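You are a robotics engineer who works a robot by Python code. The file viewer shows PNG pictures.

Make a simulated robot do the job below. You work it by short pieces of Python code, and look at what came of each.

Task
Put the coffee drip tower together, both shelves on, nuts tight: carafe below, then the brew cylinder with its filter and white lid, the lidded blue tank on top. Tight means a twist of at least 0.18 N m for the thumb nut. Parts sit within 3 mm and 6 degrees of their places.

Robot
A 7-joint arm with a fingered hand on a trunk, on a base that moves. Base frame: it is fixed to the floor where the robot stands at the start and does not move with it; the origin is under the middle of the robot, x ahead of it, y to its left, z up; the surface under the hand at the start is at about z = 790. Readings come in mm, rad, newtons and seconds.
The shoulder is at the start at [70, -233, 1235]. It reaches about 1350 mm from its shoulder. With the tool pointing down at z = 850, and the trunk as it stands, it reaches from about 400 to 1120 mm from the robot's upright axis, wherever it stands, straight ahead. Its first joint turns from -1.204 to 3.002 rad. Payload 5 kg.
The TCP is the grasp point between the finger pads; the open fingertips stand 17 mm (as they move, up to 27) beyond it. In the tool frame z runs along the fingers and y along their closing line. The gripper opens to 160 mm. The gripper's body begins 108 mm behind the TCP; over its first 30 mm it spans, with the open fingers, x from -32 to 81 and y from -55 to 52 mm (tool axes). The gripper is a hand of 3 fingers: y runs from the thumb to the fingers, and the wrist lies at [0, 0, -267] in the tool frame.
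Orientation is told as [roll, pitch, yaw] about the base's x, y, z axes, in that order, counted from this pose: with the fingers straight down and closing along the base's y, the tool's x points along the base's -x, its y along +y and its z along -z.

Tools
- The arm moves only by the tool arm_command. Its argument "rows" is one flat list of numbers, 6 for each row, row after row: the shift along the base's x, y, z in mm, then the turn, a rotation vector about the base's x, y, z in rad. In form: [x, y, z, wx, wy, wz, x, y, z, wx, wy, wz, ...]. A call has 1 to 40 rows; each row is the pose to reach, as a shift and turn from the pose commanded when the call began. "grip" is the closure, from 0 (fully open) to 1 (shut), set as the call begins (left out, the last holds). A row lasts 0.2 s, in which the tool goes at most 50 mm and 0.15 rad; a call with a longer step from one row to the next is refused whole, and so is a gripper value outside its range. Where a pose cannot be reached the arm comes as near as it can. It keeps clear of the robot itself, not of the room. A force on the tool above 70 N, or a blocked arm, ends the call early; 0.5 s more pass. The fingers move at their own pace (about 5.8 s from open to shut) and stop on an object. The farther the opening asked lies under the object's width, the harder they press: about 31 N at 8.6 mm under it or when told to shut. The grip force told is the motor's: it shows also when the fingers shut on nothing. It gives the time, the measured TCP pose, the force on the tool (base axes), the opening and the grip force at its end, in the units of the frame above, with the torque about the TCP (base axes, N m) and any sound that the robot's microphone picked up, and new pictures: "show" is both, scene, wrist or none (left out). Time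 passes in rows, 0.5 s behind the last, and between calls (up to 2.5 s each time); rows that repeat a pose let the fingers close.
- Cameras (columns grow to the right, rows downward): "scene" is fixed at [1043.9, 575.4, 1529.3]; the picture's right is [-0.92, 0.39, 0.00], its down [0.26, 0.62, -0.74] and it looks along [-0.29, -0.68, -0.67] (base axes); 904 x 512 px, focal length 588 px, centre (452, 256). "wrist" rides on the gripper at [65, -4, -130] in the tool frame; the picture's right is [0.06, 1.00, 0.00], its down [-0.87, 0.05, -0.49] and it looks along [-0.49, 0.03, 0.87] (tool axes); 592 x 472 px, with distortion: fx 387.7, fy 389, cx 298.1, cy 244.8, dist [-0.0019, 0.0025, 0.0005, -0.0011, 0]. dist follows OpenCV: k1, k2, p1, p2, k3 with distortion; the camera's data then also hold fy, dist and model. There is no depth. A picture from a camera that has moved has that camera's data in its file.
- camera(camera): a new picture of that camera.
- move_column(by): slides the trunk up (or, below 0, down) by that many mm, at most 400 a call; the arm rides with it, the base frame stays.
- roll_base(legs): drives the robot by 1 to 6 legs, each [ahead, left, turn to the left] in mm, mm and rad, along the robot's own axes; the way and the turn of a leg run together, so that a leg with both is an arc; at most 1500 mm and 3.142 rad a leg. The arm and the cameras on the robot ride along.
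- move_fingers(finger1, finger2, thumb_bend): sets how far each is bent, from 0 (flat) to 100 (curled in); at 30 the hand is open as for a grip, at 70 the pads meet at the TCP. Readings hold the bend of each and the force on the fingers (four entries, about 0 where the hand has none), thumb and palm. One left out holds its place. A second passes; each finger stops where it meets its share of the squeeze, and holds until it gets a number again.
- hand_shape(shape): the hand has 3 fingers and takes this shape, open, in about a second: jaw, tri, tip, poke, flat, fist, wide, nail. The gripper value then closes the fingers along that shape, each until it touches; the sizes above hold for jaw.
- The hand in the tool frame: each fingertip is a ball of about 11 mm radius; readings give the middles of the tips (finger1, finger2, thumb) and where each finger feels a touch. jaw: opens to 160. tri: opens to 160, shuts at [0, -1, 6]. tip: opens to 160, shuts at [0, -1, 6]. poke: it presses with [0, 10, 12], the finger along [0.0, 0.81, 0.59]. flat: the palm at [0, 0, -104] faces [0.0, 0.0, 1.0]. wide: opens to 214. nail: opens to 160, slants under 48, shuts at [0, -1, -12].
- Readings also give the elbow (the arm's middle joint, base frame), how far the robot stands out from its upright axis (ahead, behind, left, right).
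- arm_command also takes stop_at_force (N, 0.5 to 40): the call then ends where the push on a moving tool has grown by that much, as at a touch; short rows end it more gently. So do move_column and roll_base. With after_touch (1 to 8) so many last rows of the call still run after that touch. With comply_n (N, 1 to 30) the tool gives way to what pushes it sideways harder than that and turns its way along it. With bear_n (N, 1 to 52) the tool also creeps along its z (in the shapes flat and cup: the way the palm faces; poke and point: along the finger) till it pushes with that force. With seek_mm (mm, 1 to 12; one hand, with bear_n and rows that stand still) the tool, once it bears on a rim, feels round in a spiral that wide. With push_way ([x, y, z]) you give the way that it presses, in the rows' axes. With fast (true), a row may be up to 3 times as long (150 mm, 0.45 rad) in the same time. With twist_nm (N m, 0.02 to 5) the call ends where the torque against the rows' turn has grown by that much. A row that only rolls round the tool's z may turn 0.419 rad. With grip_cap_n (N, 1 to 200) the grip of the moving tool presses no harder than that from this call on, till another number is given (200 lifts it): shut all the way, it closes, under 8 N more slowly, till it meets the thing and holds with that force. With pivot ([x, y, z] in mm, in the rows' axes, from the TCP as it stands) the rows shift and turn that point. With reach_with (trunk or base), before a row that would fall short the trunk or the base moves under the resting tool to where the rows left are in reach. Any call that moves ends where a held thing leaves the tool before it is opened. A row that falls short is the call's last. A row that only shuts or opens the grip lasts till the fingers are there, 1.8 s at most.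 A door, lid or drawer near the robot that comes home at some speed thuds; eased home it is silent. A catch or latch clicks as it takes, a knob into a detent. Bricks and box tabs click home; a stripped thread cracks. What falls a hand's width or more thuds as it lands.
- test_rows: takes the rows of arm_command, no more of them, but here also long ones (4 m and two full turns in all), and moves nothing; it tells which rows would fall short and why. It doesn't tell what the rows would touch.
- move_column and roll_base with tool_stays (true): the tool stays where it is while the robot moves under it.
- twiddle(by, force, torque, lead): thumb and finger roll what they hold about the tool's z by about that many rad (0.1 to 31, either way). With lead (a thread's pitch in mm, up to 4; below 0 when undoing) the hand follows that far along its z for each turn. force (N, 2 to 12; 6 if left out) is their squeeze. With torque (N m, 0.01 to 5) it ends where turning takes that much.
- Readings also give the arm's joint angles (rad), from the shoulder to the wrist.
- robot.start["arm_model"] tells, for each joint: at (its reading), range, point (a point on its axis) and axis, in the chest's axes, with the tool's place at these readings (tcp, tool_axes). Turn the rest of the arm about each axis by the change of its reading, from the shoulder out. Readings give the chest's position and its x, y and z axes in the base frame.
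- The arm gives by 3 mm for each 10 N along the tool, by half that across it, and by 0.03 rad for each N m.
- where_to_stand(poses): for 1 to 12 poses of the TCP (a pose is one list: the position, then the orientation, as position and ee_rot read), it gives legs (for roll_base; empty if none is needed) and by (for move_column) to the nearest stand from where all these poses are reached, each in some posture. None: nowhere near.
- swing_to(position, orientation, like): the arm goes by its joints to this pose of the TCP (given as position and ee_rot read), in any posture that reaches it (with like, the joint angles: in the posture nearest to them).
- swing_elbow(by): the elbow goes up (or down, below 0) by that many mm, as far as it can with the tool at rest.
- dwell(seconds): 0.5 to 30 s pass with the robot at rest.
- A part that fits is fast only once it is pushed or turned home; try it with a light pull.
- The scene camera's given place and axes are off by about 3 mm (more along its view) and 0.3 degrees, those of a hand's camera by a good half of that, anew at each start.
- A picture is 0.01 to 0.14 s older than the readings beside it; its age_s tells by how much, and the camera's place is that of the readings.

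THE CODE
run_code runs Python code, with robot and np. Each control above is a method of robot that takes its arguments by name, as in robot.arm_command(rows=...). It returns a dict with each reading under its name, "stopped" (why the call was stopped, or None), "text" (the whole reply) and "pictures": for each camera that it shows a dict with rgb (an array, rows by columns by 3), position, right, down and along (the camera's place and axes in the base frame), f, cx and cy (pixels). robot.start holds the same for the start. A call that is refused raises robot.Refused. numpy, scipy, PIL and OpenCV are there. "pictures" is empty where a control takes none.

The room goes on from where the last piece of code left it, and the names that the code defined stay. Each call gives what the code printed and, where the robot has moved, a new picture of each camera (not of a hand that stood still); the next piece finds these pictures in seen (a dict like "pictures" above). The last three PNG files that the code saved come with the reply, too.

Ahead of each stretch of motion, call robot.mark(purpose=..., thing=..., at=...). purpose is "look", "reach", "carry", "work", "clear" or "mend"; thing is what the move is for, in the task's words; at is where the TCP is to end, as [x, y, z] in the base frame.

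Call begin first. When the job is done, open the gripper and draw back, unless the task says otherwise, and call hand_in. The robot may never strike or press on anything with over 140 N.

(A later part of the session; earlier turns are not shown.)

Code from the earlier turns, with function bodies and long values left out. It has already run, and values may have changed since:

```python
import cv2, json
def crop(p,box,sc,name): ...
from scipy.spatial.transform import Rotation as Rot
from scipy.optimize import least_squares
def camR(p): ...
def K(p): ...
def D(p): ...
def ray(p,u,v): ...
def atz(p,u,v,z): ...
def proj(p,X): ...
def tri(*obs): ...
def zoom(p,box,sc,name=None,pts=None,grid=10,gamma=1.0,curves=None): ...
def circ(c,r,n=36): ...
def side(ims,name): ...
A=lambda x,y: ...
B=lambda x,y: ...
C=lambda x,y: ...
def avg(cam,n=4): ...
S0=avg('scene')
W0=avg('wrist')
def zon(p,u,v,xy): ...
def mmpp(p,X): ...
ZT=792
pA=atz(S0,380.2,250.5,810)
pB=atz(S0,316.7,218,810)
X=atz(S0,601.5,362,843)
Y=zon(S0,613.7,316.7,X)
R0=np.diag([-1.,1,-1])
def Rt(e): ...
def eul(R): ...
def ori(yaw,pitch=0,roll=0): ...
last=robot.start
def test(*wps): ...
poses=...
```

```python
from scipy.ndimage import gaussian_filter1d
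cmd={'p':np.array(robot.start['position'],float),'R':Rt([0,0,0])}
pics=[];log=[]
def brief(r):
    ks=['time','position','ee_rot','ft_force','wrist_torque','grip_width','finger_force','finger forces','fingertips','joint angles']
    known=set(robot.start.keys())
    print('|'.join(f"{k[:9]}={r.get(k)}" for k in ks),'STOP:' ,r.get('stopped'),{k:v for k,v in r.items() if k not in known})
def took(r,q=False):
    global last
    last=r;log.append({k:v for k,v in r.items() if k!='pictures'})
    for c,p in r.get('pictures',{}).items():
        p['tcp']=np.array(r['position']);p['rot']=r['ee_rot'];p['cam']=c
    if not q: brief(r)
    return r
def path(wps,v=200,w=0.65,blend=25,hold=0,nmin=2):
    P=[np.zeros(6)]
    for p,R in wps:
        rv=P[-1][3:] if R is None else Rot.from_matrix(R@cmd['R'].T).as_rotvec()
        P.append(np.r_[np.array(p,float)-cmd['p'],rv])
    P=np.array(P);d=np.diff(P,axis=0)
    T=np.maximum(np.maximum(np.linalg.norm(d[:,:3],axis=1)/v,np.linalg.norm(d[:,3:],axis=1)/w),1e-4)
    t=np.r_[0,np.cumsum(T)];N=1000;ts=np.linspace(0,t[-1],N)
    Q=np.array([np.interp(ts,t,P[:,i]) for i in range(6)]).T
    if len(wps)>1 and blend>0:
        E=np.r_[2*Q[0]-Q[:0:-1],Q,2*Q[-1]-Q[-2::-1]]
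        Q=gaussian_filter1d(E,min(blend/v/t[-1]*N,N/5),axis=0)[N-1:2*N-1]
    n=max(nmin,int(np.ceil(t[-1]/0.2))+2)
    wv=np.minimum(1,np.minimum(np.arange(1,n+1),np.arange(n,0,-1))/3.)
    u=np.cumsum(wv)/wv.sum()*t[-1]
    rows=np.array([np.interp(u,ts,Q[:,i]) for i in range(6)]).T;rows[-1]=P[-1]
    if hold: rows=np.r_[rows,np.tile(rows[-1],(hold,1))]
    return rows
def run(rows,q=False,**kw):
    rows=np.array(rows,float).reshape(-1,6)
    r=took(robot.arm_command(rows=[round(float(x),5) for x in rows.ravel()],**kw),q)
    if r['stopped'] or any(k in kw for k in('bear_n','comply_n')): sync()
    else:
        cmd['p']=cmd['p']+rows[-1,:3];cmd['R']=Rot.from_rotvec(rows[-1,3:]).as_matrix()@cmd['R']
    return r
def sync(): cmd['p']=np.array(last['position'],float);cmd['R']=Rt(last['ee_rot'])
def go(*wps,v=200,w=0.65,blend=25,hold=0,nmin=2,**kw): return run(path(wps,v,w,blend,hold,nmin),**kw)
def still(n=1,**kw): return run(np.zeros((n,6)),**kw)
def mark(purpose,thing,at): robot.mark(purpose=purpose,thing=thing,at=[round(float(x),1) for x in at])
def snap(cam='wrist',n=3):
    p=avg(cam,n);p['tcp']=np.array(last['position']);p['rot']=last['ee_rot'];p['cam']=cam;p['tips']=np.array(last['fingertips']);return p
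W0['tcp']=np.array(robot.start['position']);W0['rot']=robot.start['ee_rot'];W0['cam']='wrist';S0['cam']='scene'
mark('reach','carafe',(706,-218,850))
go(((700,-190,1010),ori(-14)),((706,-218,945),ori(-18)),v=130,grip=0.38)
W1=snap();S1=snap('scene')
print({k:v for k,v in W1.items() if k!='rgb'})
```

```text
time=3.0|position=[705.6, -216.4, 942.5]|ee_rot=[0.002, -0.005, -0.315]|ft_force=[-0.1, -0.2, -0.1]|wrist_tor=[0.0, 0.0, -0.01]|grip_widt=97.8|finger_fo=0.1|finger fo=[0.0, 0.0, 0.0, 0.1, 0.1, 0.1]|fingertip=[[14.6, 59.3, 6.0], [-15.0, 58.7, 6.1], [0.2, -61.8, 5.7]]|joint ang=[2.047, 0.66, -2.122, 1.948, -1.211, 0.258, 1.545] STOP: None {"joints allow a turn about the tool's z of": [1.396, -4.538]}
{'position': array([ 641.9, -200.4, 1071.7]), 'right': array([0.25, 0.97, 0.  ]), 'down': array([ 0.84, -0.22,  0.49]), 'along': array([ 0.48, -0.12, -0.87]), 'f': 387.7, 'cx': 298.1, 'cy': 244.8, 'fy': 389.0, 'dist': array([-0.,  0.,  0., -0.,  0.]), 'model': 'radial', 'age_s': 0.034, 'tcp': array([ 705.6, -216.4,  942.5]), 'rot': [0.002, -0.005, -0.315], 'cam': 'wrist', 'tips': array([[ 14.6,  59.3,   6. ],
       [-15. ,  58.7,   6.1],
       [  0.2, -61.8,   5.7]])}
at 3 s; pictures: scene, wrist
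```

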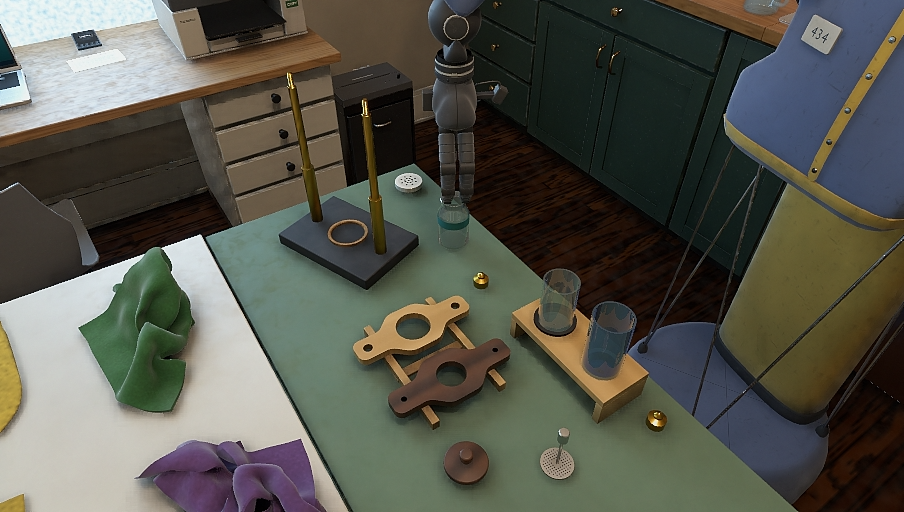

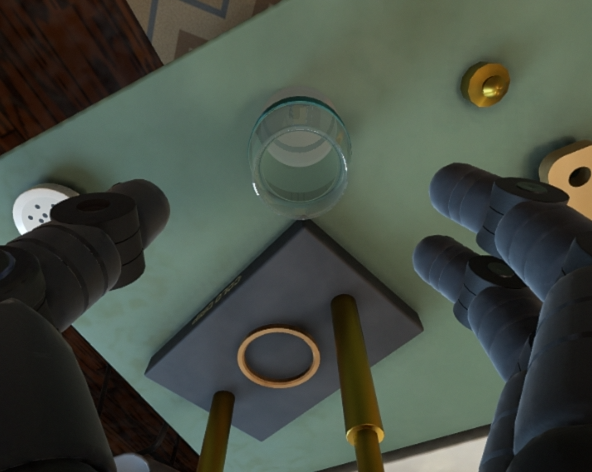

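```python
zoom(W1,(135,205,435,455),4.5,'a.png',gamma=.6)
zoom(W1,(235,75,365,230),7,'b.png',gamma=.7,curves=[circ((706,-218,889),25.4),circ((706,-218,791),29)])
side([zoom(W1,(450,50,520,120),9,gamma=.7),zoom(W1,(5,170,95,245),8,gamma=1)],'c.png')
```

```text
at 3 s; pictures: a.png, b.png, c.png
```

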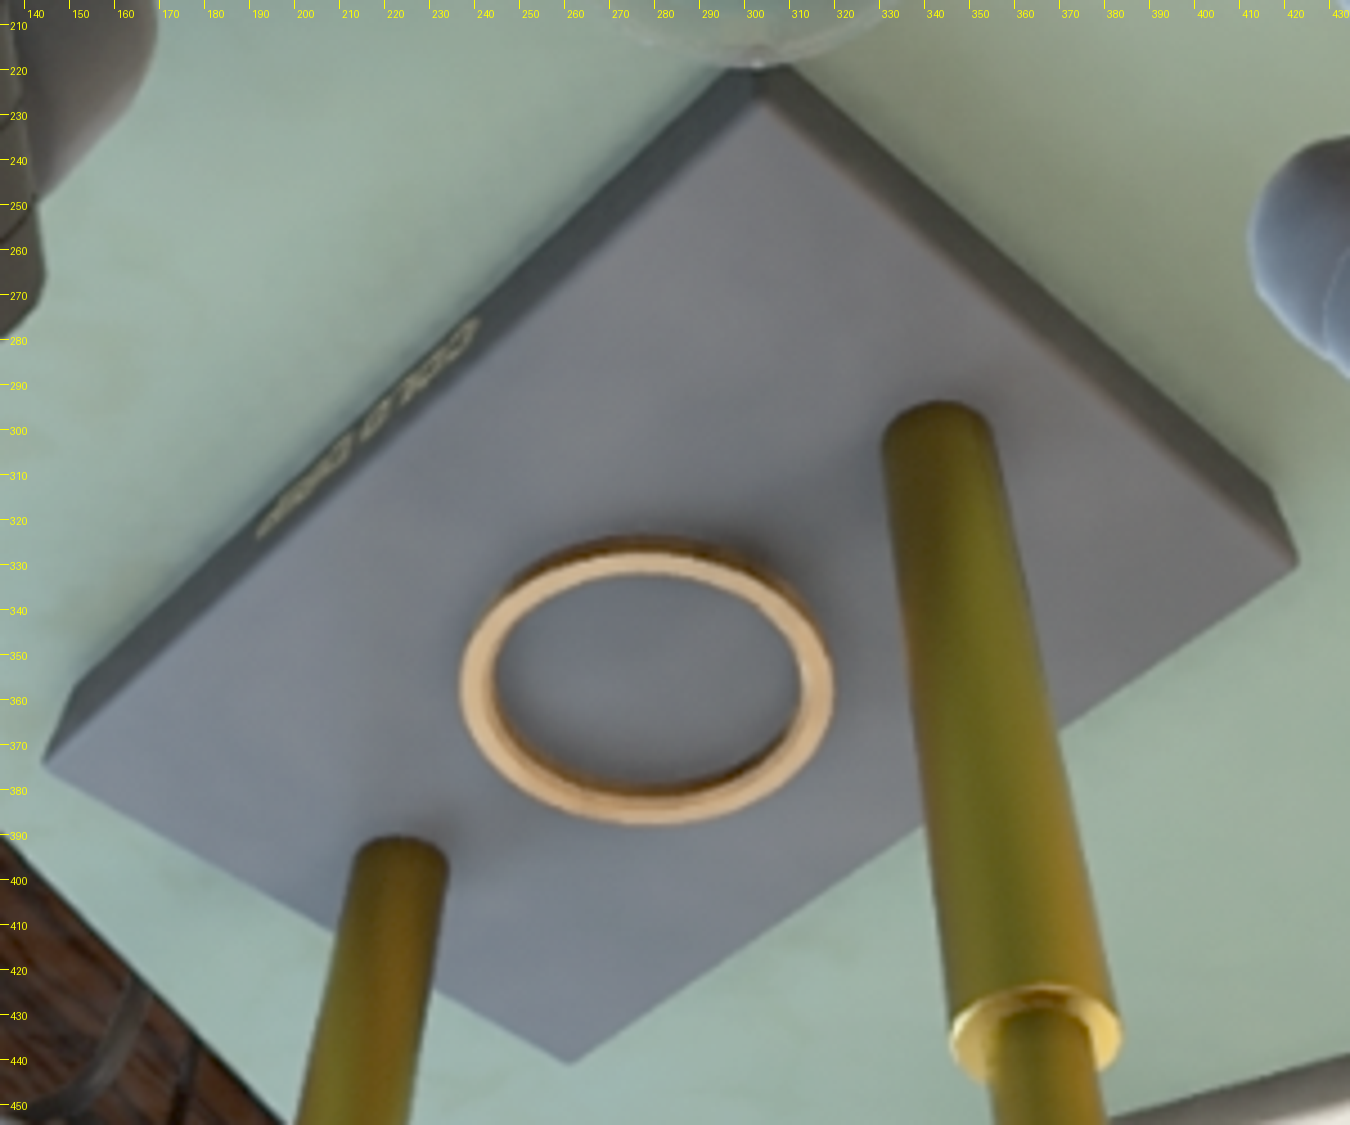

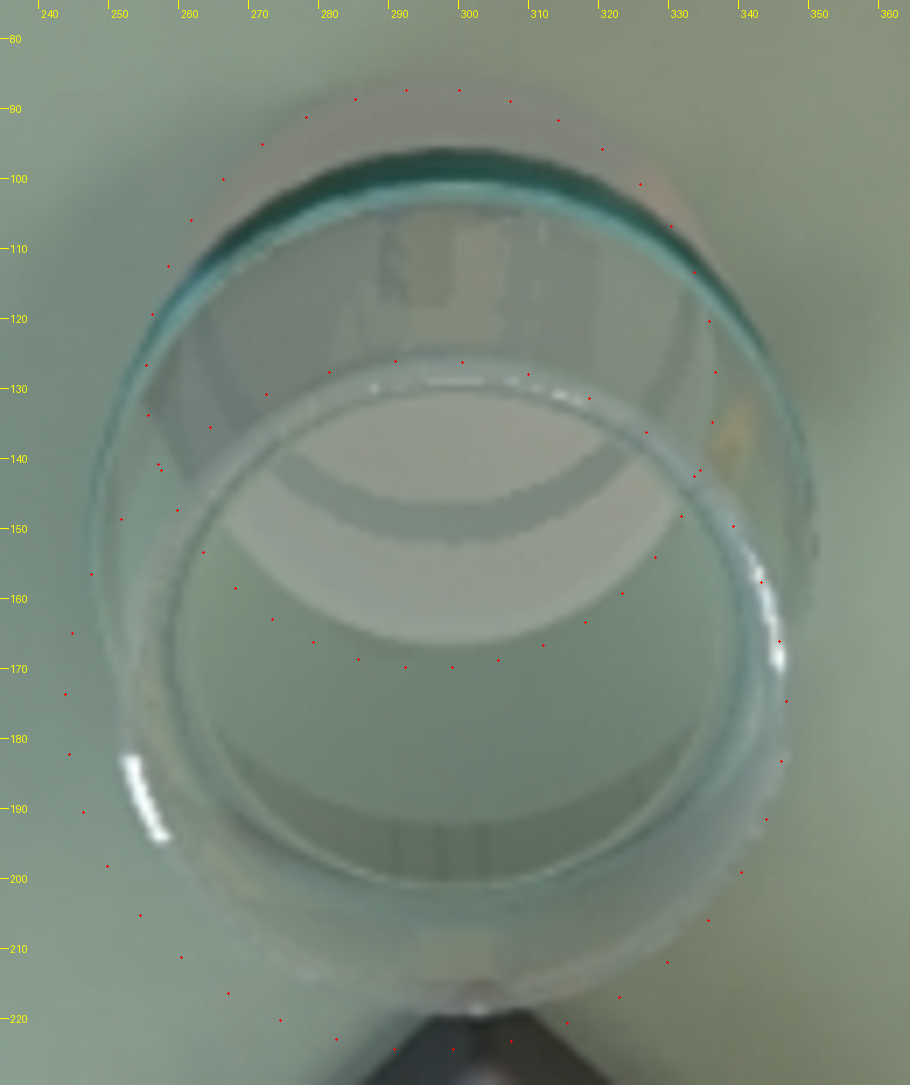

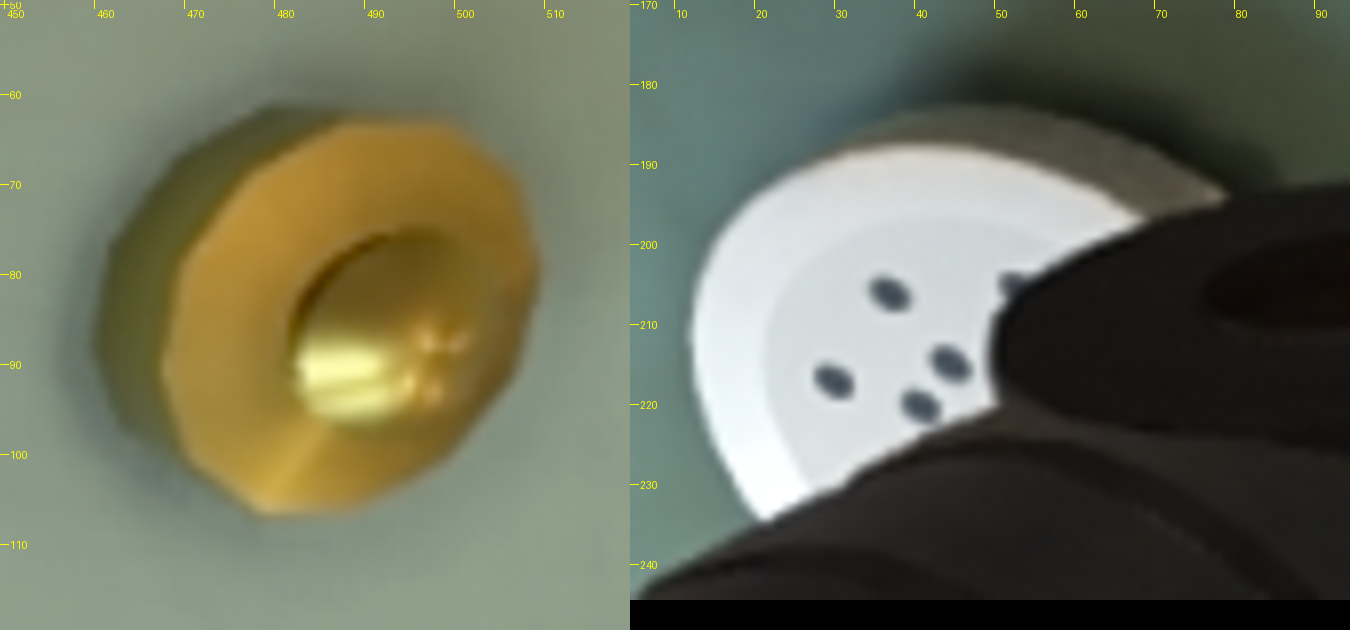

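```python
zoom(S0,(272,188,425,295),9,'a.png',gamma=.6)
side([zoom(W0,(70,165,230,325),6,gamma=.6),zoom(W1,(532,135,592,215),6)],'b.png')
zoom(S0,(345,290,520,432),8,'c.png',gamma=.8)
```

```text
at 3 s; pictures: a.png, b.png, c.png
```

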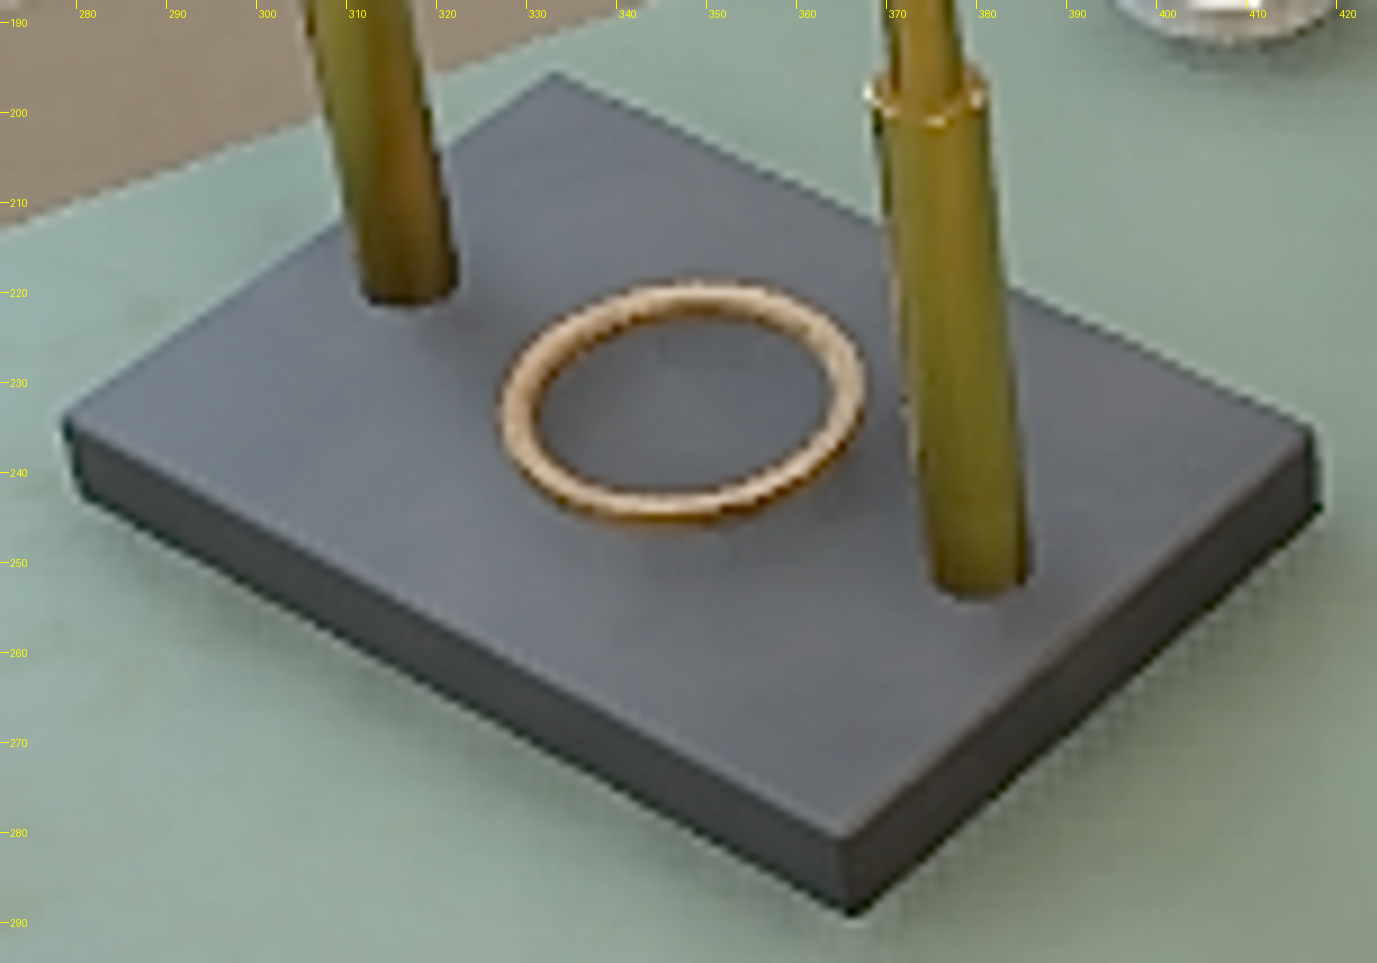

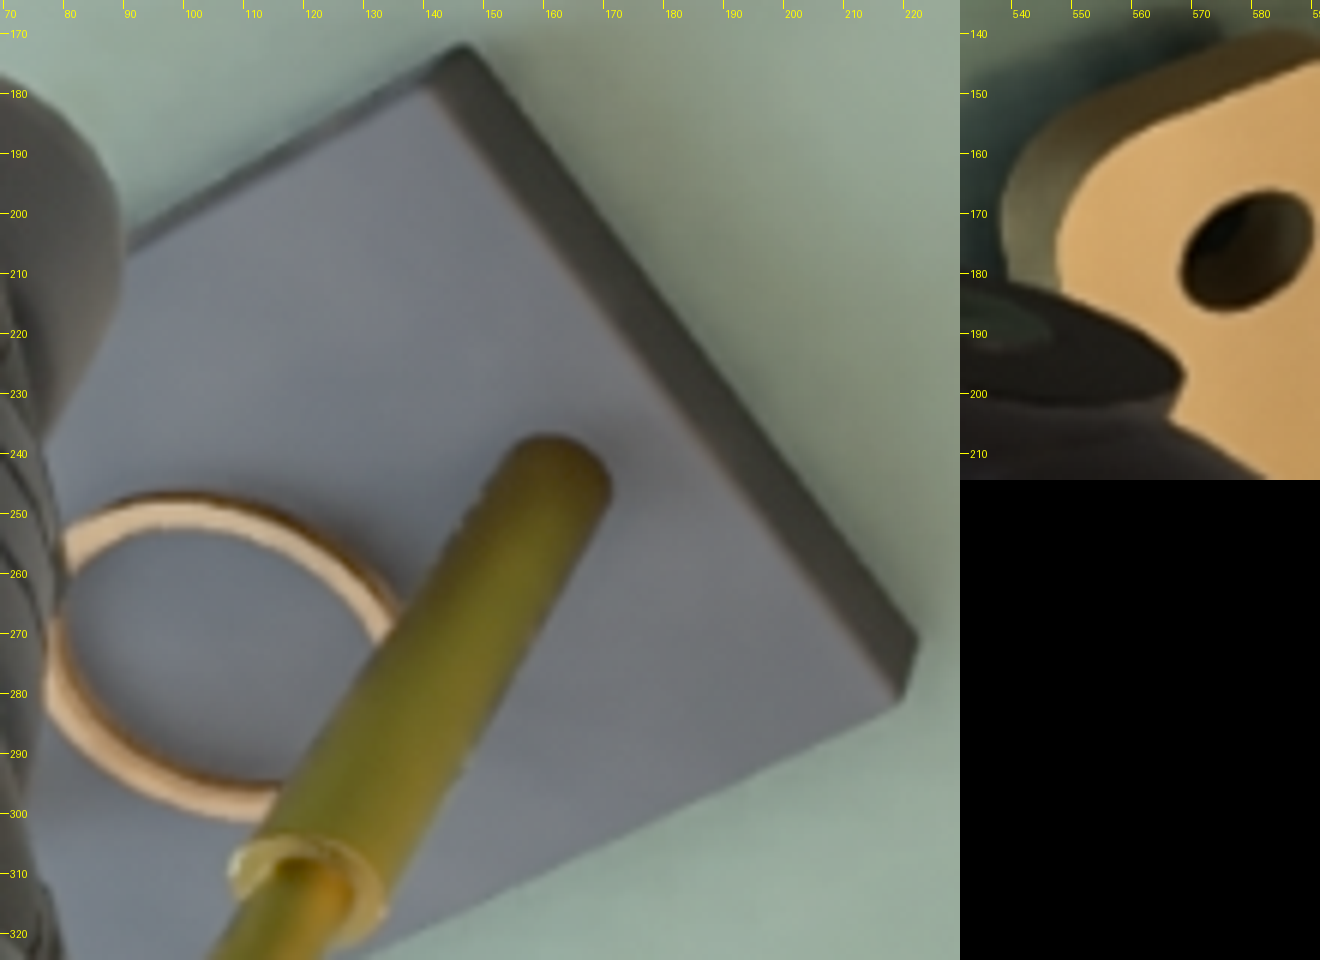

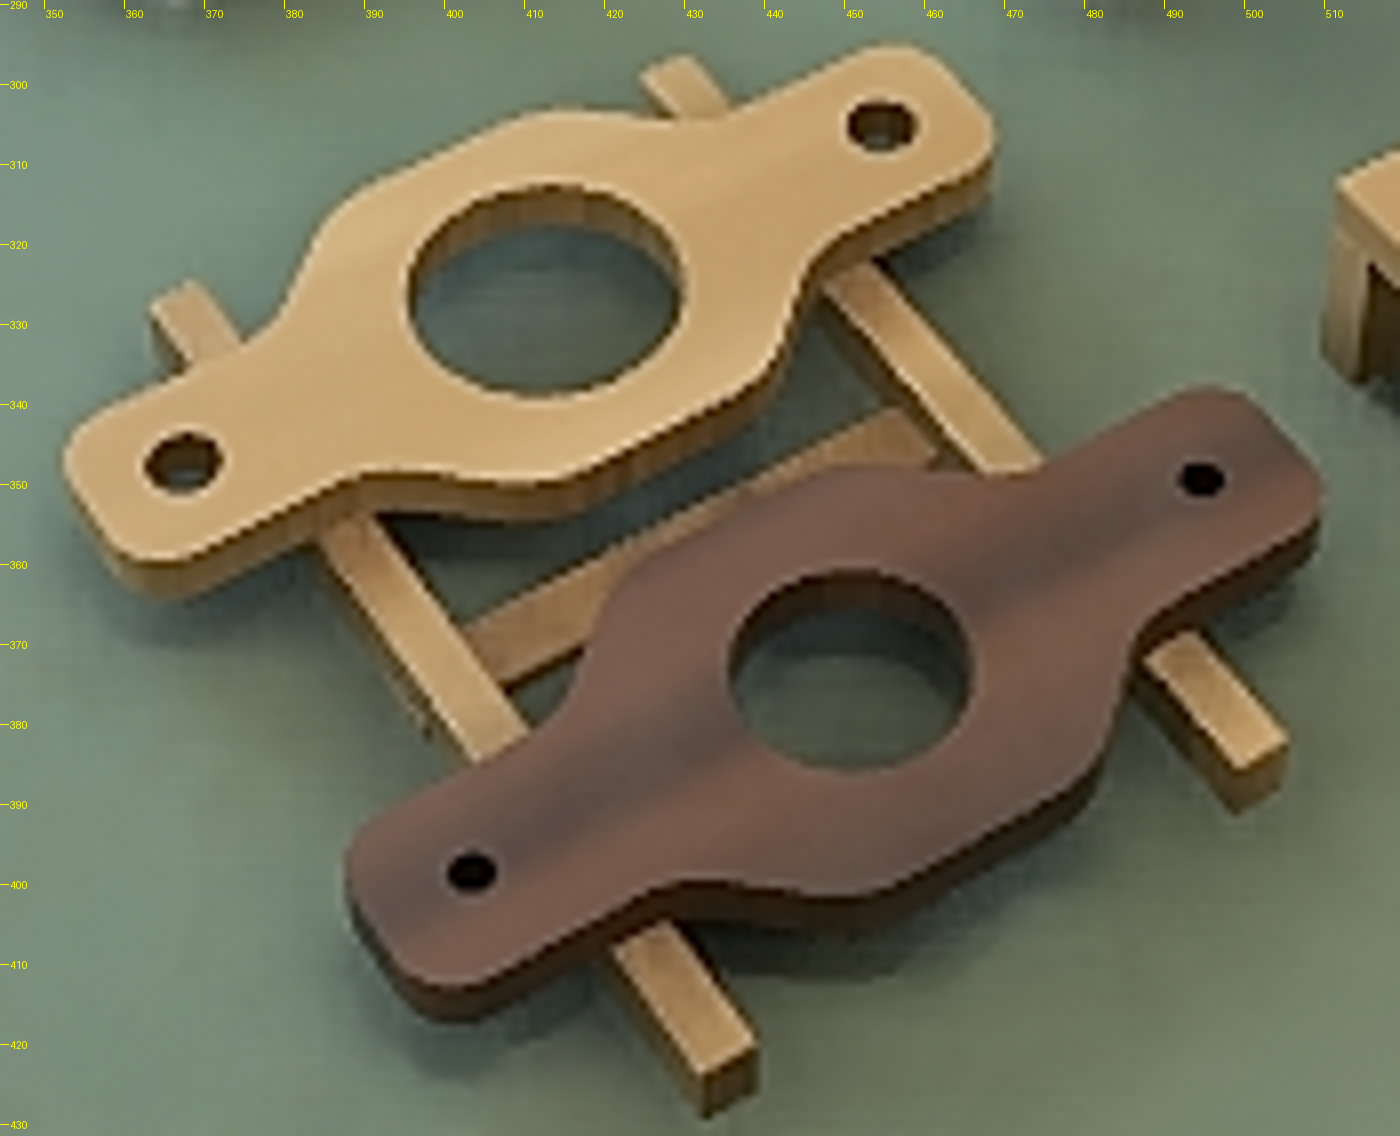

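```python
def Z(x0,y0,sc,off=0): return lambda x,y:(x0+(x-off)/sc-.5,y0+y/sc-.5)
views={'S0':S0,'W0':W0,'W1':W1}
obs=[]
def ob(v,z,sig=0.4,**kw):
    for n,xy in kw.items(): obs.append((v,n,np.array(z(*xy)),sig))
ob('S0',Z(272,188,9),c1=(1314,427),c2=(845,840),c3=(60,417),c4=(553,69),b1=(1324,510),b2=(853,919),b3=(80,495),ring=(683,396),shA=(927,93))
ob('W0',Z(70,165,6),c1=(418,78),c2=(903,703),b1=(467,40),b2=(920,637),shA=(309,892))
ob('W1',Z(135,205,4.5),c1=(762,95),c2=(1301,562),c3=(569,1066),c4=(41,763),b2=(1271,485),b4=(75,686),ring=(647,684),shA=(1036,1036))
ob('W1',Z(532,135,6,960),Ln=(1247,251))
ob('S0',Z(345,290,8),Ln=(882,125),Lf=(184,462),Dn=(1202,479),Df=(472,872),r1=(1290,741),r2=(1242,769),r3=(759,1044),r4=(704,1075),r5=(686,53),r6=(638,72),r7=(193,279),r8=(146,302))
ob('W0',Z(275,155,6),Ln=(310,260),Lf=(373,964),Dn=(938,189),Df=(901,913),r1=(1194,214),r2=(1186,277),r3=(1135,743),r4=(1129,790),r5=(45,344),r6=(52,403),r7=(122,843),r8=(127,889))
ob('S0',Z(505,260,7),k1=(49,369),kb=(35,520),cyl=(399,150))
ob('W0',Z(390,5,6),k1=(116,844),kb=(38,762),cyl=(760,582))
P0=dict(cx=893,cy=-290,yaw=-58.6,L=210,W=150,zb=810,zt=791,zr=814,zs=930,zs2=1086,ztop=1112,zsh=817,zrail=805)
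free={}
def model(P,F):
    a=np.radians(P['yaw']);u=np.array([np.cos(a),np.sin(a),0]);n=np.array([-np.sin(a),np.cos(a),0]);c=np.array([P['cx'],P['cy'],0]);e=np.array([0,0,1.])
    M={}
    for i,(su,sn) in enumerate([(-1,-1),(-1,1),(1,1),(1,-1)]):
        q=c+su*u*P['L']/2+sn*n*P['W']/2;M[f'c{i+1}']=q+e*P['zb'];M[f'b{i+1}']=q+e*P['zt']
    M['ring']=c+e*P['zr']
    for k,sg in(('A',-1),('B',1)):
        M['sh'+k]=c+sg*80*u+e*P['zs'];M['sh2'+k]=c+sg*80*u+e*P['zs2'];M['top'+k]=c+sg*80*u+e*P['ztop']
    M.update(F);return M
ob('S0',lambda x,y:(x,y),sig=.5,sh2A=(365.5,114.3),topA=(363.7,98.3),shB=(306.6,166.5),sh2B=(290.7,86.5),topB=(288.4,72.4))
def adj(p,d):
    R=camR(p);q=dict(p);q['position']=np.array(p['position'])+R.T@d[:3];R2=Rot.from_rotvec(d[3:]).as_matrix()@R
    q['right'],q['down'],q['along']=R2;return q
cal={'scene':np.zeros(6),'wrist':np.zeros(6)}
def fx(p): return adj(p,cal[p['cam']])
def cons(M,P):
    r=[(M[k][2]-P['zsh'])/.1 for k in('Ln','Lf','Dn','Df')]+[(M[f'r{i}'][2]-P['zrail'])/.1 for i in range(1,9)]
    r+=[(np.linalg.norm(M['Ln']-M['Lf'])-160)/.3,(np.linalg.norm(M['Dn']-M['Df'])-160)/.3,(M['kb'][2]-P['zt'])/.2]+list((M['kb']-M['k1'])[:2]/.2)
    return r
def BA(sp=0.4,sr=0.0015,show=True):
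    global PM,MM,VA
    names=sorted({o[1] for o in obs}-set(model(P0,{})))
    F0=np.array([tri(*[(views[o[0]],*o[2]) for o in obs if o[1]==n])[0] for n in names])
    wv=[k for k in views if views[k]['cam']=='wrist'];ks=list(P0)
    def un(x):
        P=dict(zip(ks,x[:len(ks)]));i=len(ks);F=dict(zip(names,x[i:i+3*len(names)].reshape(-1,3)));i+=3*len(names)
        return P,F,x[i:].reshape(-1,6)
    sg=np.array([[2,2,4,.005,.005,.005],[1.2,1.2,2,.003,.003,.003]]+[[sp]*3+[sr]*3]*len(wv))
    def cams(d):
        d=d*sg
        return {k:(adj(p,d[0]) if p['cam']=='scene' else adj(p,d[1]+d[2+wv.index(k)])) for k,p in views.items()}
    def res(x,det=False):
        P,F,d=un(x);M=model(P,F);V=cams(d);r=[];out=[]
        for k in views:
            oo=[o for o in obs if o[0]==k]
            if not oo: continue
            e=proj(V[k],[M[o[1]] for o in oo])-np.array([o[2] for o in oo])
            r+=list((e/np.array([o[3] for o in oo])[:,None]).ravel());out+=[(k,o[1],ee) for o,ee in zip(oo,e)]
        return out if det else np.r_[r,cons(M,P),d.ravel()]
    x0=np.r_[list(P0.values()),F0.ravel(),np.zeros(sg.size)]
    s=least_squares(res,x0,loss='soft_l1',f_scale=2)
    P,F,d=un(s.x);PM=P;MM=model(P,F);VA=cams(d);d=d*sg;cal['scene']=d[0];cal['wrist']=d[1]
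    sd=np.sqrt(np.diag(np.linalg.pinv(s.jac.T@s.jac)))
    if show:
        print({k:f'{v:.1f}±{e:.1f}' for (k,v),e in zip(P.items(),sd)})
        for k,dd in zip(['scene','wrist']+wv,d):print(k,dd[:3],dd[3:]*1000)
        o=res(s.x,True);print('rms',np.sqrt(np.mean([e**2 for _,_,e in o])),[(a,b,e) for a,b,e in o if np.abs(e).max()>.8])
BA()
for k in('Ln','Lf','Dn','Df','cyl','k1','topA','topB'):print(k,MM[k])
z=Z(235,75,7);z2=Z(70,65,8)
print(tri((VA['W1'],*z(457,683)),(VA['W0'],*z2(343,543)),(VA['S0'],452.7,198.3)), atz(VA['W1'],*z(448,362),PM['zt']+1))
```

```text
{'cx': '891.8±1.5', 'cy': '-281.1±1.3', 'yaw': '-58.2±0.1', 'L': '218.2±0.5', 'W': '148.5±0.4', 'zb': '812.1±1.9', 'zt': '789.3±1.9', 'zr': '817.1±1.9', 'zs': '933.3±1.8', 'zs2': '1088.0±1.8', 'ztop': '1113.1±1.9', 'zsh': '816.7±1.8', 'zrail': '804.2±1.8'}
scene [0.76 0.43 1.61] [ 2.42 -2.25 -1.59]
wrist [-0.01  0.15 -0.43] [ 0.24 -3.72 -2.87]
W0 [-0.07 -0.16  0.24] [-0.36 -0.17 -0.87]
W1 [ 0.07  0.18 -0.26] [ 0.42 -0.64  0.19]
rms 0.26727714801170727 [('S0', 'ring', array([0.07, 0.81])), ('S0', 'topA', array([0.01, 0.81])), ('W0', 'c1', array([0.89, 0.57]))]
Ln [779.89 -32.04 816.7 ]
Lf [937.35  -3.13 816.73]
Dn [760.01  76.82 816.72]
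Df [917.52 105.49 816.73]
cyl [657.91  78.02 925.65]
k1 [712.64  37.43 841.07]
topA [ 849.59 -213.13 1113.1 ]
topB [ 933.92 -349.1  1113.1 ]
(array([ 705.08, -214.43,  887.4 ]), [0.6, 0.3, 0.4]) [ 704.18 -214.16  790.31]
at 3 s; pictures: none, as the robot has not moved
```

```python
def off(): return cmd['p']-np.array(last['position'])
print(off())
go((np.array((704.3,-215.2,850))+off(),ori(-18)),v=110,grip=0.5)
print(off())
still(1,grip=1,grip_cap_n=16)
```

```text
[ 0.4 -1.6  2.5]
time=4.9|position=[708.0, -215.2, 851.6]|ee_rot=[0.002, -0.004, -0.315]|ft_force=[-0.2, 0.1, 0.0]|wrist_tor=[0.03, -0.02, -0.01]|grip_widt=79.3|finger_fo=0.1|finger fo=[0.0, 0.0, 0.0, 0.0, 0.0, 0.0]|fingertip=[[15.4, 49.7, 6.5], [-14.8, 49.8, 6.9], [0.3, -52.3, 4.5]]|joint ang=[1.923, 0.649, -2.155, 1.925, -1.14, 0.141, 1.538] STOP: None {"joints allow a turn about the tool's z of": [1.396, -4.538]}
[-3.3 -1.6  0.9]
time=6.7|position=[707.9, -215.2, 851.4]|ee_rot=[0.002, -0.005, -0.315]|ft_force=[0.1, -0.4, 0.3]|wrist_tor=[0.04, -0.01, -0.03]|grip_widt=49.1|finger_fo=16.0|finger fo=[7.4, 6.4, 0.1, 0.0, 13.9, 0.0]|fingertip=[[14.0, 36.5, 7.0], [-14.8, 34.5, 6.7], [0.5, -35.5, 4.8]]|joint ang=[1.923, 0.649, -2.155, 1.927, -1.14, 0.141, 1.538] STOP: None {'mean force': [0.01, -0.1, -0.03], 'touch': [[12.8, 27.3, 5.6], [-12.3, 28.7, 5.8], [1.4, -27.1, 5.5]], "joints allow a turn about the tool's z of": [1.396, -4.538]}
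at 7 s; pictures: scene, wrist
```

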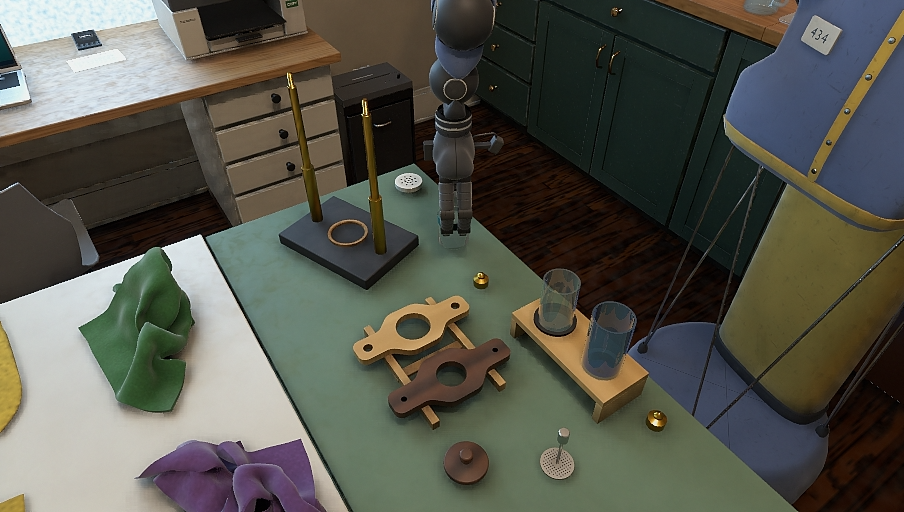

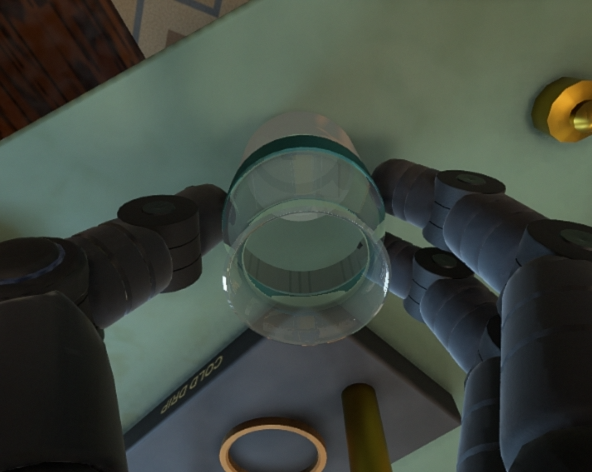

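```python
for l in log: print(l['chest position'],l['chest axes'],l['robot x, y, heading'],l['trunk travel left (down, up)'])
W2=snap()
from scipy.ndimage import map_coordinates, gaussian_filter
def edges(p,pts3,rng=3,pol=0,blur=.7,ch=None):
    uv=proj(p,pts3);t=np.gradient(uv,axis=0);n=np.c_[t[:,1],-t[:,0]];n/=np.linalg.norm(n,axis=1)[:,None]
    if np.mean(np.sum((uv-uv.mean(0))*n,1))<0:n=-n
    s=np.arange(-rng,rng+.01,.1);img=gaussian_filter(p['rgb'].astype(float),(blur,blur,0))
    q=uv[:,None,:]+s[None,:,None]*n[:,None,:]
    pr=np.stack([map_coordinates(img[...,c],[q[...,1],q[...,0]],order=3,mode='nearest') for c in range(3)],-1)
    g=np.gradient(pr,axis=1)*10
    m=np.linalg.norm(g,axis=2) if pol==0 else pol*(g@(np.ones(3) if ch is None else np.array(ch)))
    i=m.argmax(1);e=q[np.arange(len(uv)),i];ok=(i>0)&(i<len(s)-1)&(e[:,0]>1)&(e[:,1]>1)&(e[:,0]<img.shape[1]-2)&(e[:,1]<img.shape[0]-2)
    return e[ok]
def arc(c,r,a0=0,a1=355,n=60):
    t=np.radians(np.linspace(a0,a1,n)); return np.c_[c[0]+r*np.cos(t),c[1]+r*np.sin(t),np.full(n,c[2])]
def atzs(p,uv,z):
    x=cv2.undistortPoints(np.array(uv,float).reshape(-1,1,2),K(p),D(p))[:,0];d=np.c_[x,np.ones(len(x))]@camR(p);o=np.array(p['position'])
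    return o+d*((z-o[2])/d[:,2])[:,None]
def fitc(pes,c,r,fz=True,fr=False):
    def res(x):
        z=c[2] if fz else x[2];rr=r if fr else x[3]
        return np.concatenate([(np.linalg.norm(atzs(p,e,z)[:,:2]-x[:2],axis=1)-rr)/mmpp(p,c) for p,e in pes])
    s=least_squares(res,np.r_[c,r].astype(float),loss='cauchy',f_scale=.4);x=s.x
    return np.array([x[0],x[1],c[2] if fz else x[2]]),(r if fr else round(x[3],2)),round(float(np.median(np.abs(s.fun))),2)
def fitcirc(p,c,r,a0=0,a1=355,rng=3,pol=0,ch=None,**k):
    for rg in (rng,min(rng,1.5)):
        c,r,e=fitc([(p,edges(p,arc(c,r,a0,a1),rg,pol,ch=ch))],c,r,**k)
    return c,r,e
def intool(X,p): return Rt(p['rot']).T@(np.array(X)-p['tcp'])
w=fx(W2)
a=fitcirc(w,(705.5,-214.3,887.4),24,rng=6);b=fitcirc(w,(705,-214.3,790.3),28,90,240,rng=5);print(a,b,intool(a[0],W2),intool(b[0],W2))
for v in (fx(W1),fx(W2),fx(S0),fx(W0)): print(fitcirc(v,MM['ring'],38,pol=-1,ch=(1,0,0),rng=4),fitcirc(v,MM['ring'],31.5,pol=1,ch=(1,0,0),rng=4))
zoom(w,(180,90,430,472),3,'a.png',gamma=.7,curves=[circ(*a[:2]),circ(*b[:2]),circ(MM['ring'],38)],grid=20)
```

```text
[-9.9, -4.4, 1238.3] [[1.0, -0.0001, 0.0086], [0.0, 1.0, 0.0039], [-0.0086, -0.0039, 1.0]] [0.3, -0.3, -0.001] [-625.0, 315.0]
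[-11.8, -4.8, 1236.1] [[1.0, 0.0, 0.0085], [0.0, 1.0, 0.0039], [-0.0085, -0.0039, 1.0]] [0.3, -0.3, -0.001] [-625.0, 315.0]
[-11.8, -4.8, 1236.1] [[1.0, 0.0, 0.0085], [0.0, 1.0, 0.0039], [-0.0085, -0.0039, 1.0]] [0.3, -0.3, -0.001] [-625.0, 315.0]
(array([ 706.07, -213.31,  887.4 ]), np.float64(24.68), 0.34) (array([ 706.79, -213.98,  790.3 ]), np.float64(29.58), 0.09) [  2.15   1.31 -36.01] [ 1.74  0.69 61.09]
(array([ 893.98, -282.18,  817.11]), np.float64(37.48), 0.01) (array([ 892.41, -281.75,  817.11]), np.float64(31.43), 0.12)
(array([ 895.12, -281.81,  817.11]), np.float64(37.52), 0.08) (array([ 893.11, -281.18,  817.11]), np.float64(31.39), 0.23)
(array([ 891.35, -283.39,  817.11]), np.float64(37.31), 0.1) (array([ 891.59, -282.77,  817.11]), np.float64(31.76), 0.18)
(array([ 894.23, -282.58,  817.11]), np.float64(37.48), 0.09) (array([ 893.19, -281.76,  817.11]), np.float64(31.46), 0.13)
at 7 s; pictures: a.png
```

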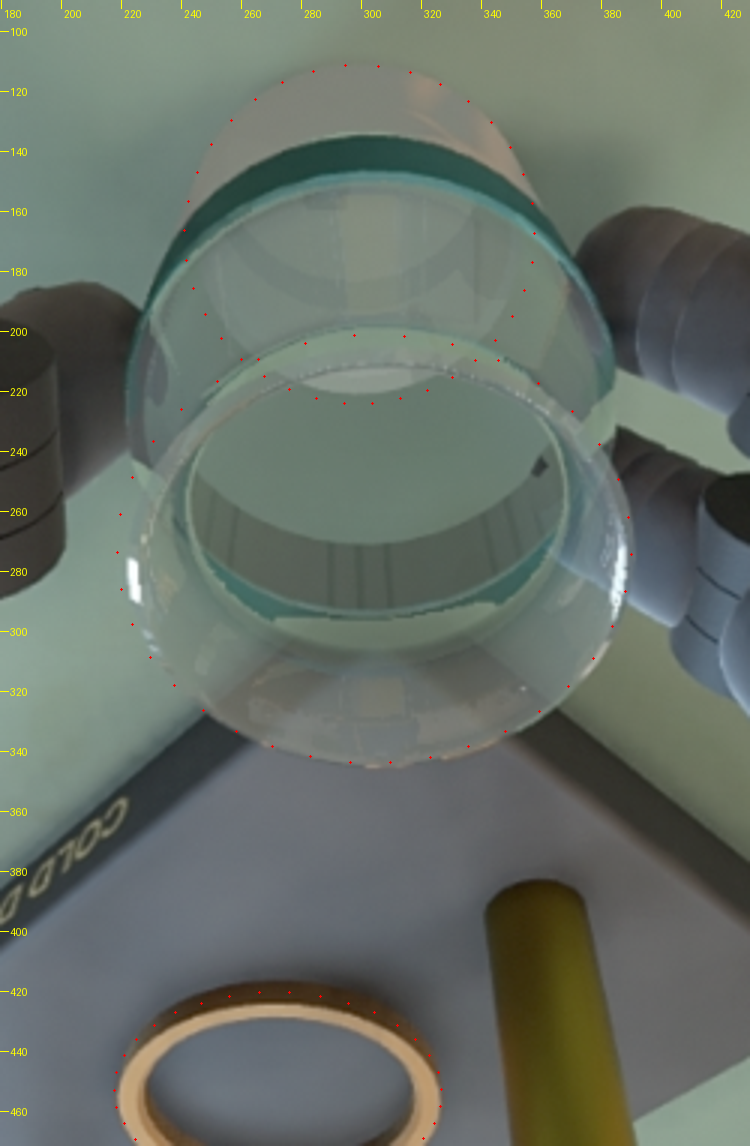

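```python
def tower():
    a=np.radians(PM['yaw']);return np.array([PM['cx'],PM['cy'],0]),np.array([np.cos(a),np.sin(a),0]),np.array([-np.sin(a),np.cos(a),0])
ez=np.array([0,0,1.]);Tc,Tu,Tn=tower()
Rc=ori(-27);tgt=np.array([892.5,-281.6,0])-Rc@np.array([1.5,.8,0])
mark('carry','carafe',tgt+873*ez)
go((cmd['p']+[0,0,45],ori(-18)),(tgt-150*Tn-15*Tu+925*ez,Rc),(tgt-90*Tn-3*Tu+920*ez,Rc),(tgt+895*ez,Rc),v=120,blend=18,hold=1)
print(off());W3=snap()
```

```text
time=10.5|position=[896.2, -282.0, 892.4]|ee_rot=[-0.004, -0.002, -0.469]|ft_force=[-0.9, -0.7, -0.8]|wrist_tor=[-0.02, -0.04, 0.0]|grip_widt=46.5|finger_fo=16.4|finger fo=[11.9, 2.6, 0.0, 0.0, 13.5, 0.1]|fingertip=[[14.1, 37.6, 7.5], [-15.2, 29.9, 6.1], [0.2, -34.2, 3.8]]|joint ang=[1.911, 0.518, -2.204, 1.393, -1.178, 0.368, 1.319] STOP: None {'touch': [[14.2, 30.1, 6.4], [-10.0, 23.1, 6.4], [2.0, -25.0, 4.6]], "joints allow a turn about the tool's z of": [1.745, -4.363]}
[-2.73 -0.99  2.6 ]
at 11 s; pictures: scene, wrist
```

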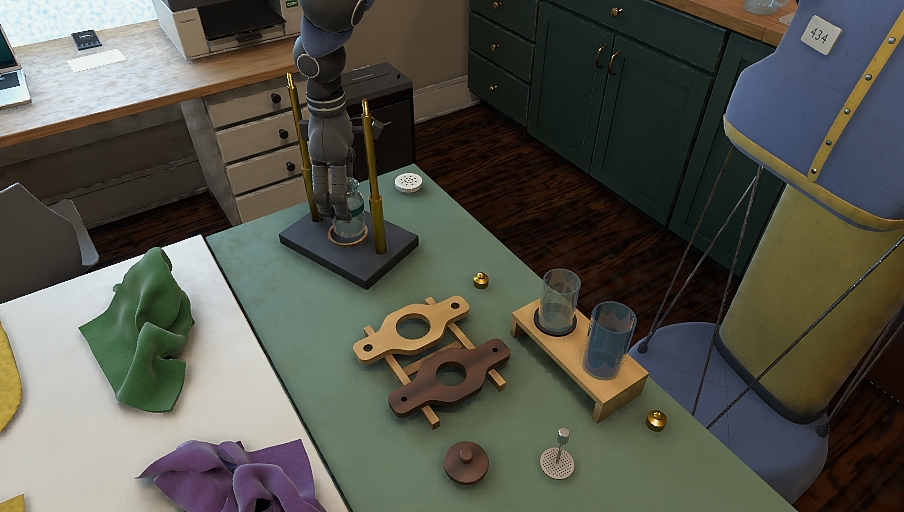

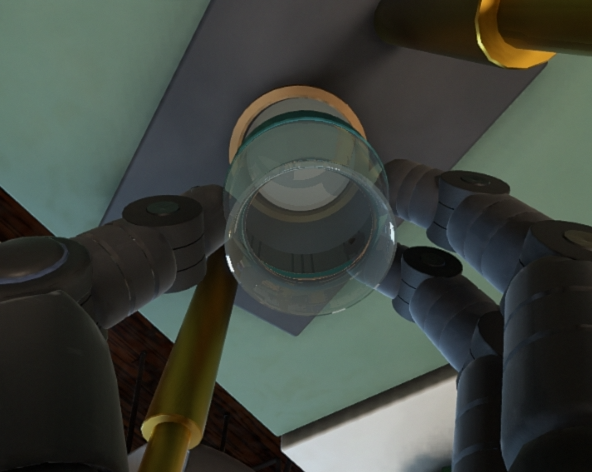

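```python
w=fx(W3)
print(np.abs(seen['wrist']['rgb'].astype(int)-W3['rgb'])[100:330,220:400].mean())
rg=fitcirc(w,(892.5,-281.6,817),37.5,90,230,rng=6,fr=True);print(rg)
S3=dict(seen['scene']);S3['cam']='scene'
zoom(w,(205,70,405,330),5,'a.png',gamma=.7,curves=[circ(*rg[:2])],grid=20)
zoom(fx(S3),(305,160,395,255),11,'b.png',gamma=.7,curves=[circ((886,-276,831),29)])
```

```text
8.565289855072464
(array([ 893.07, -279.74,  817.  ]), 37.5, 0.08)
at 11 s; pictures: a.png, b.png
```

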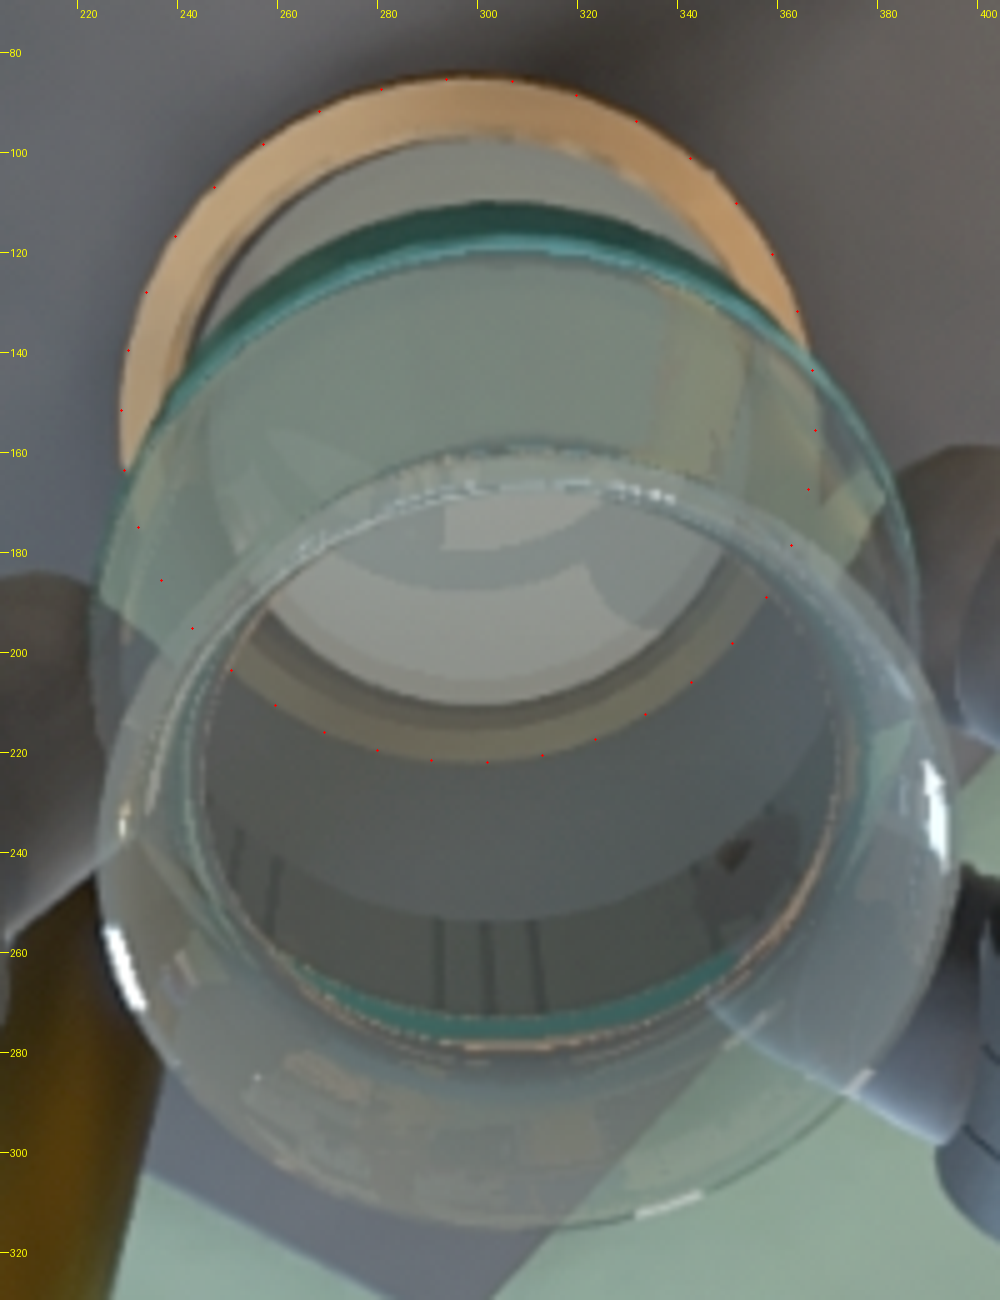

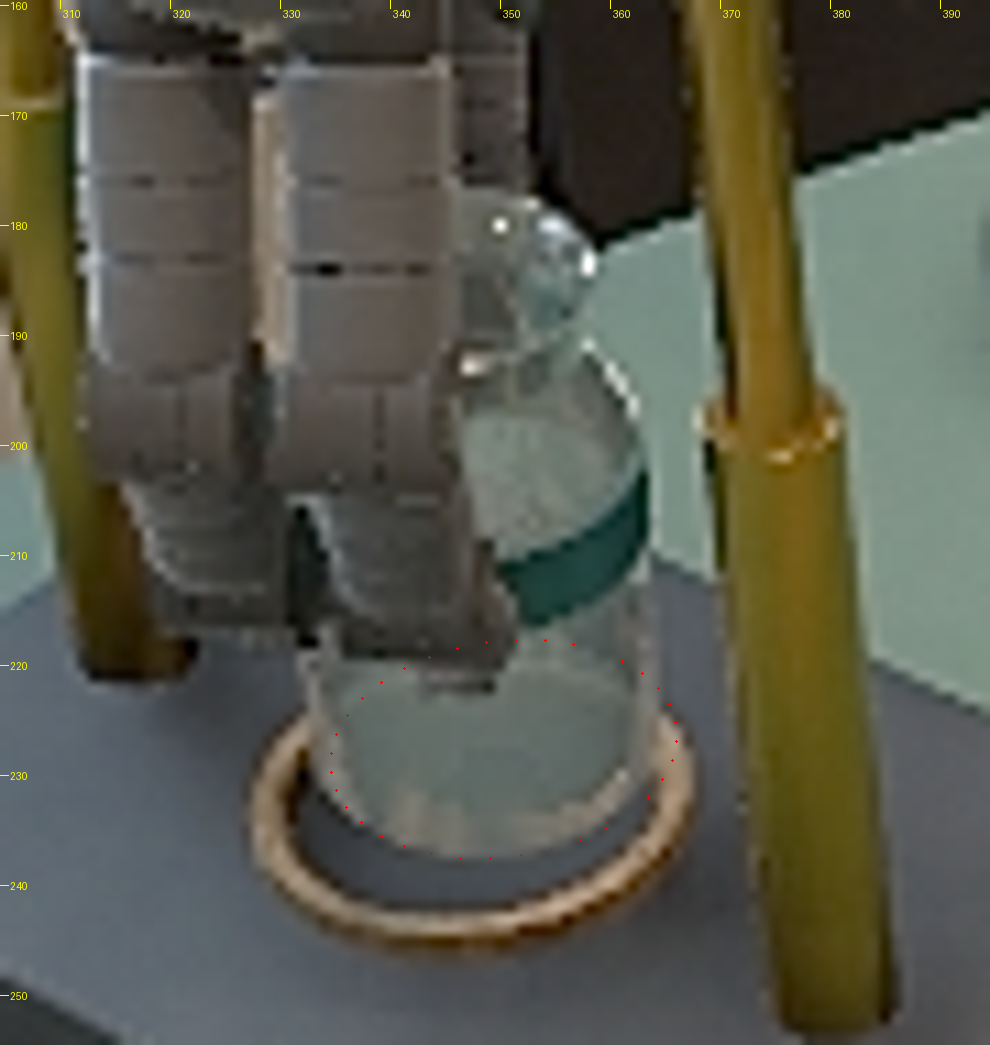

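```python
def mid(p,z,*uv): return np.mean([atz(p,*q,z) for q in uv],0)
for p,zb,bb,tt in ((W2,790.3,[(298.5,111),(299.5,220)],[(304,198.5),(306,344.5)]),(W3,831.3,[(301,96.5),(301,210.5)],[(311,157.5),(309,315.5)])):
    b=mid(fx(p),zb,*bb);t=mid(fx(p),zb+97,*tt);print(b,t,intool(b,p),intool(t,p))
q=robot.camera(camera='wrist');print(q['taken'],np.abs(q['pictures']['wrist']['rgb'].astype(int)-W3['rgb'])[100:330,220:400].mean())
side([zoom(seen['wrist'],(205,70,405,330),3,grid=20),zoom(q['pictures']['wrist'],(205,70,405,330),3,grid=20)],'a.png')
print(fitcirc(fx(W3),(893,-279.7,817),37.5,rng=2))
```

```text
[ 705.5 -213.9  790.3] [ 705.98 -213.03  887.3 ] [ 2.99  0.37 61.09] [  2.32   1.54 -35.91]
[ 888.62 -276.33  831.3 ] [ 885.11 -272.95  928.3 ] [ 9.45  1.88 61.07] [ 13.91   2.91 -35.94]
 3.3698148148148146
(array([ 893.07, -279.74,  817.  ]), np.float64(37.51), 0.09)
at 11 s; pictures: a.png
```

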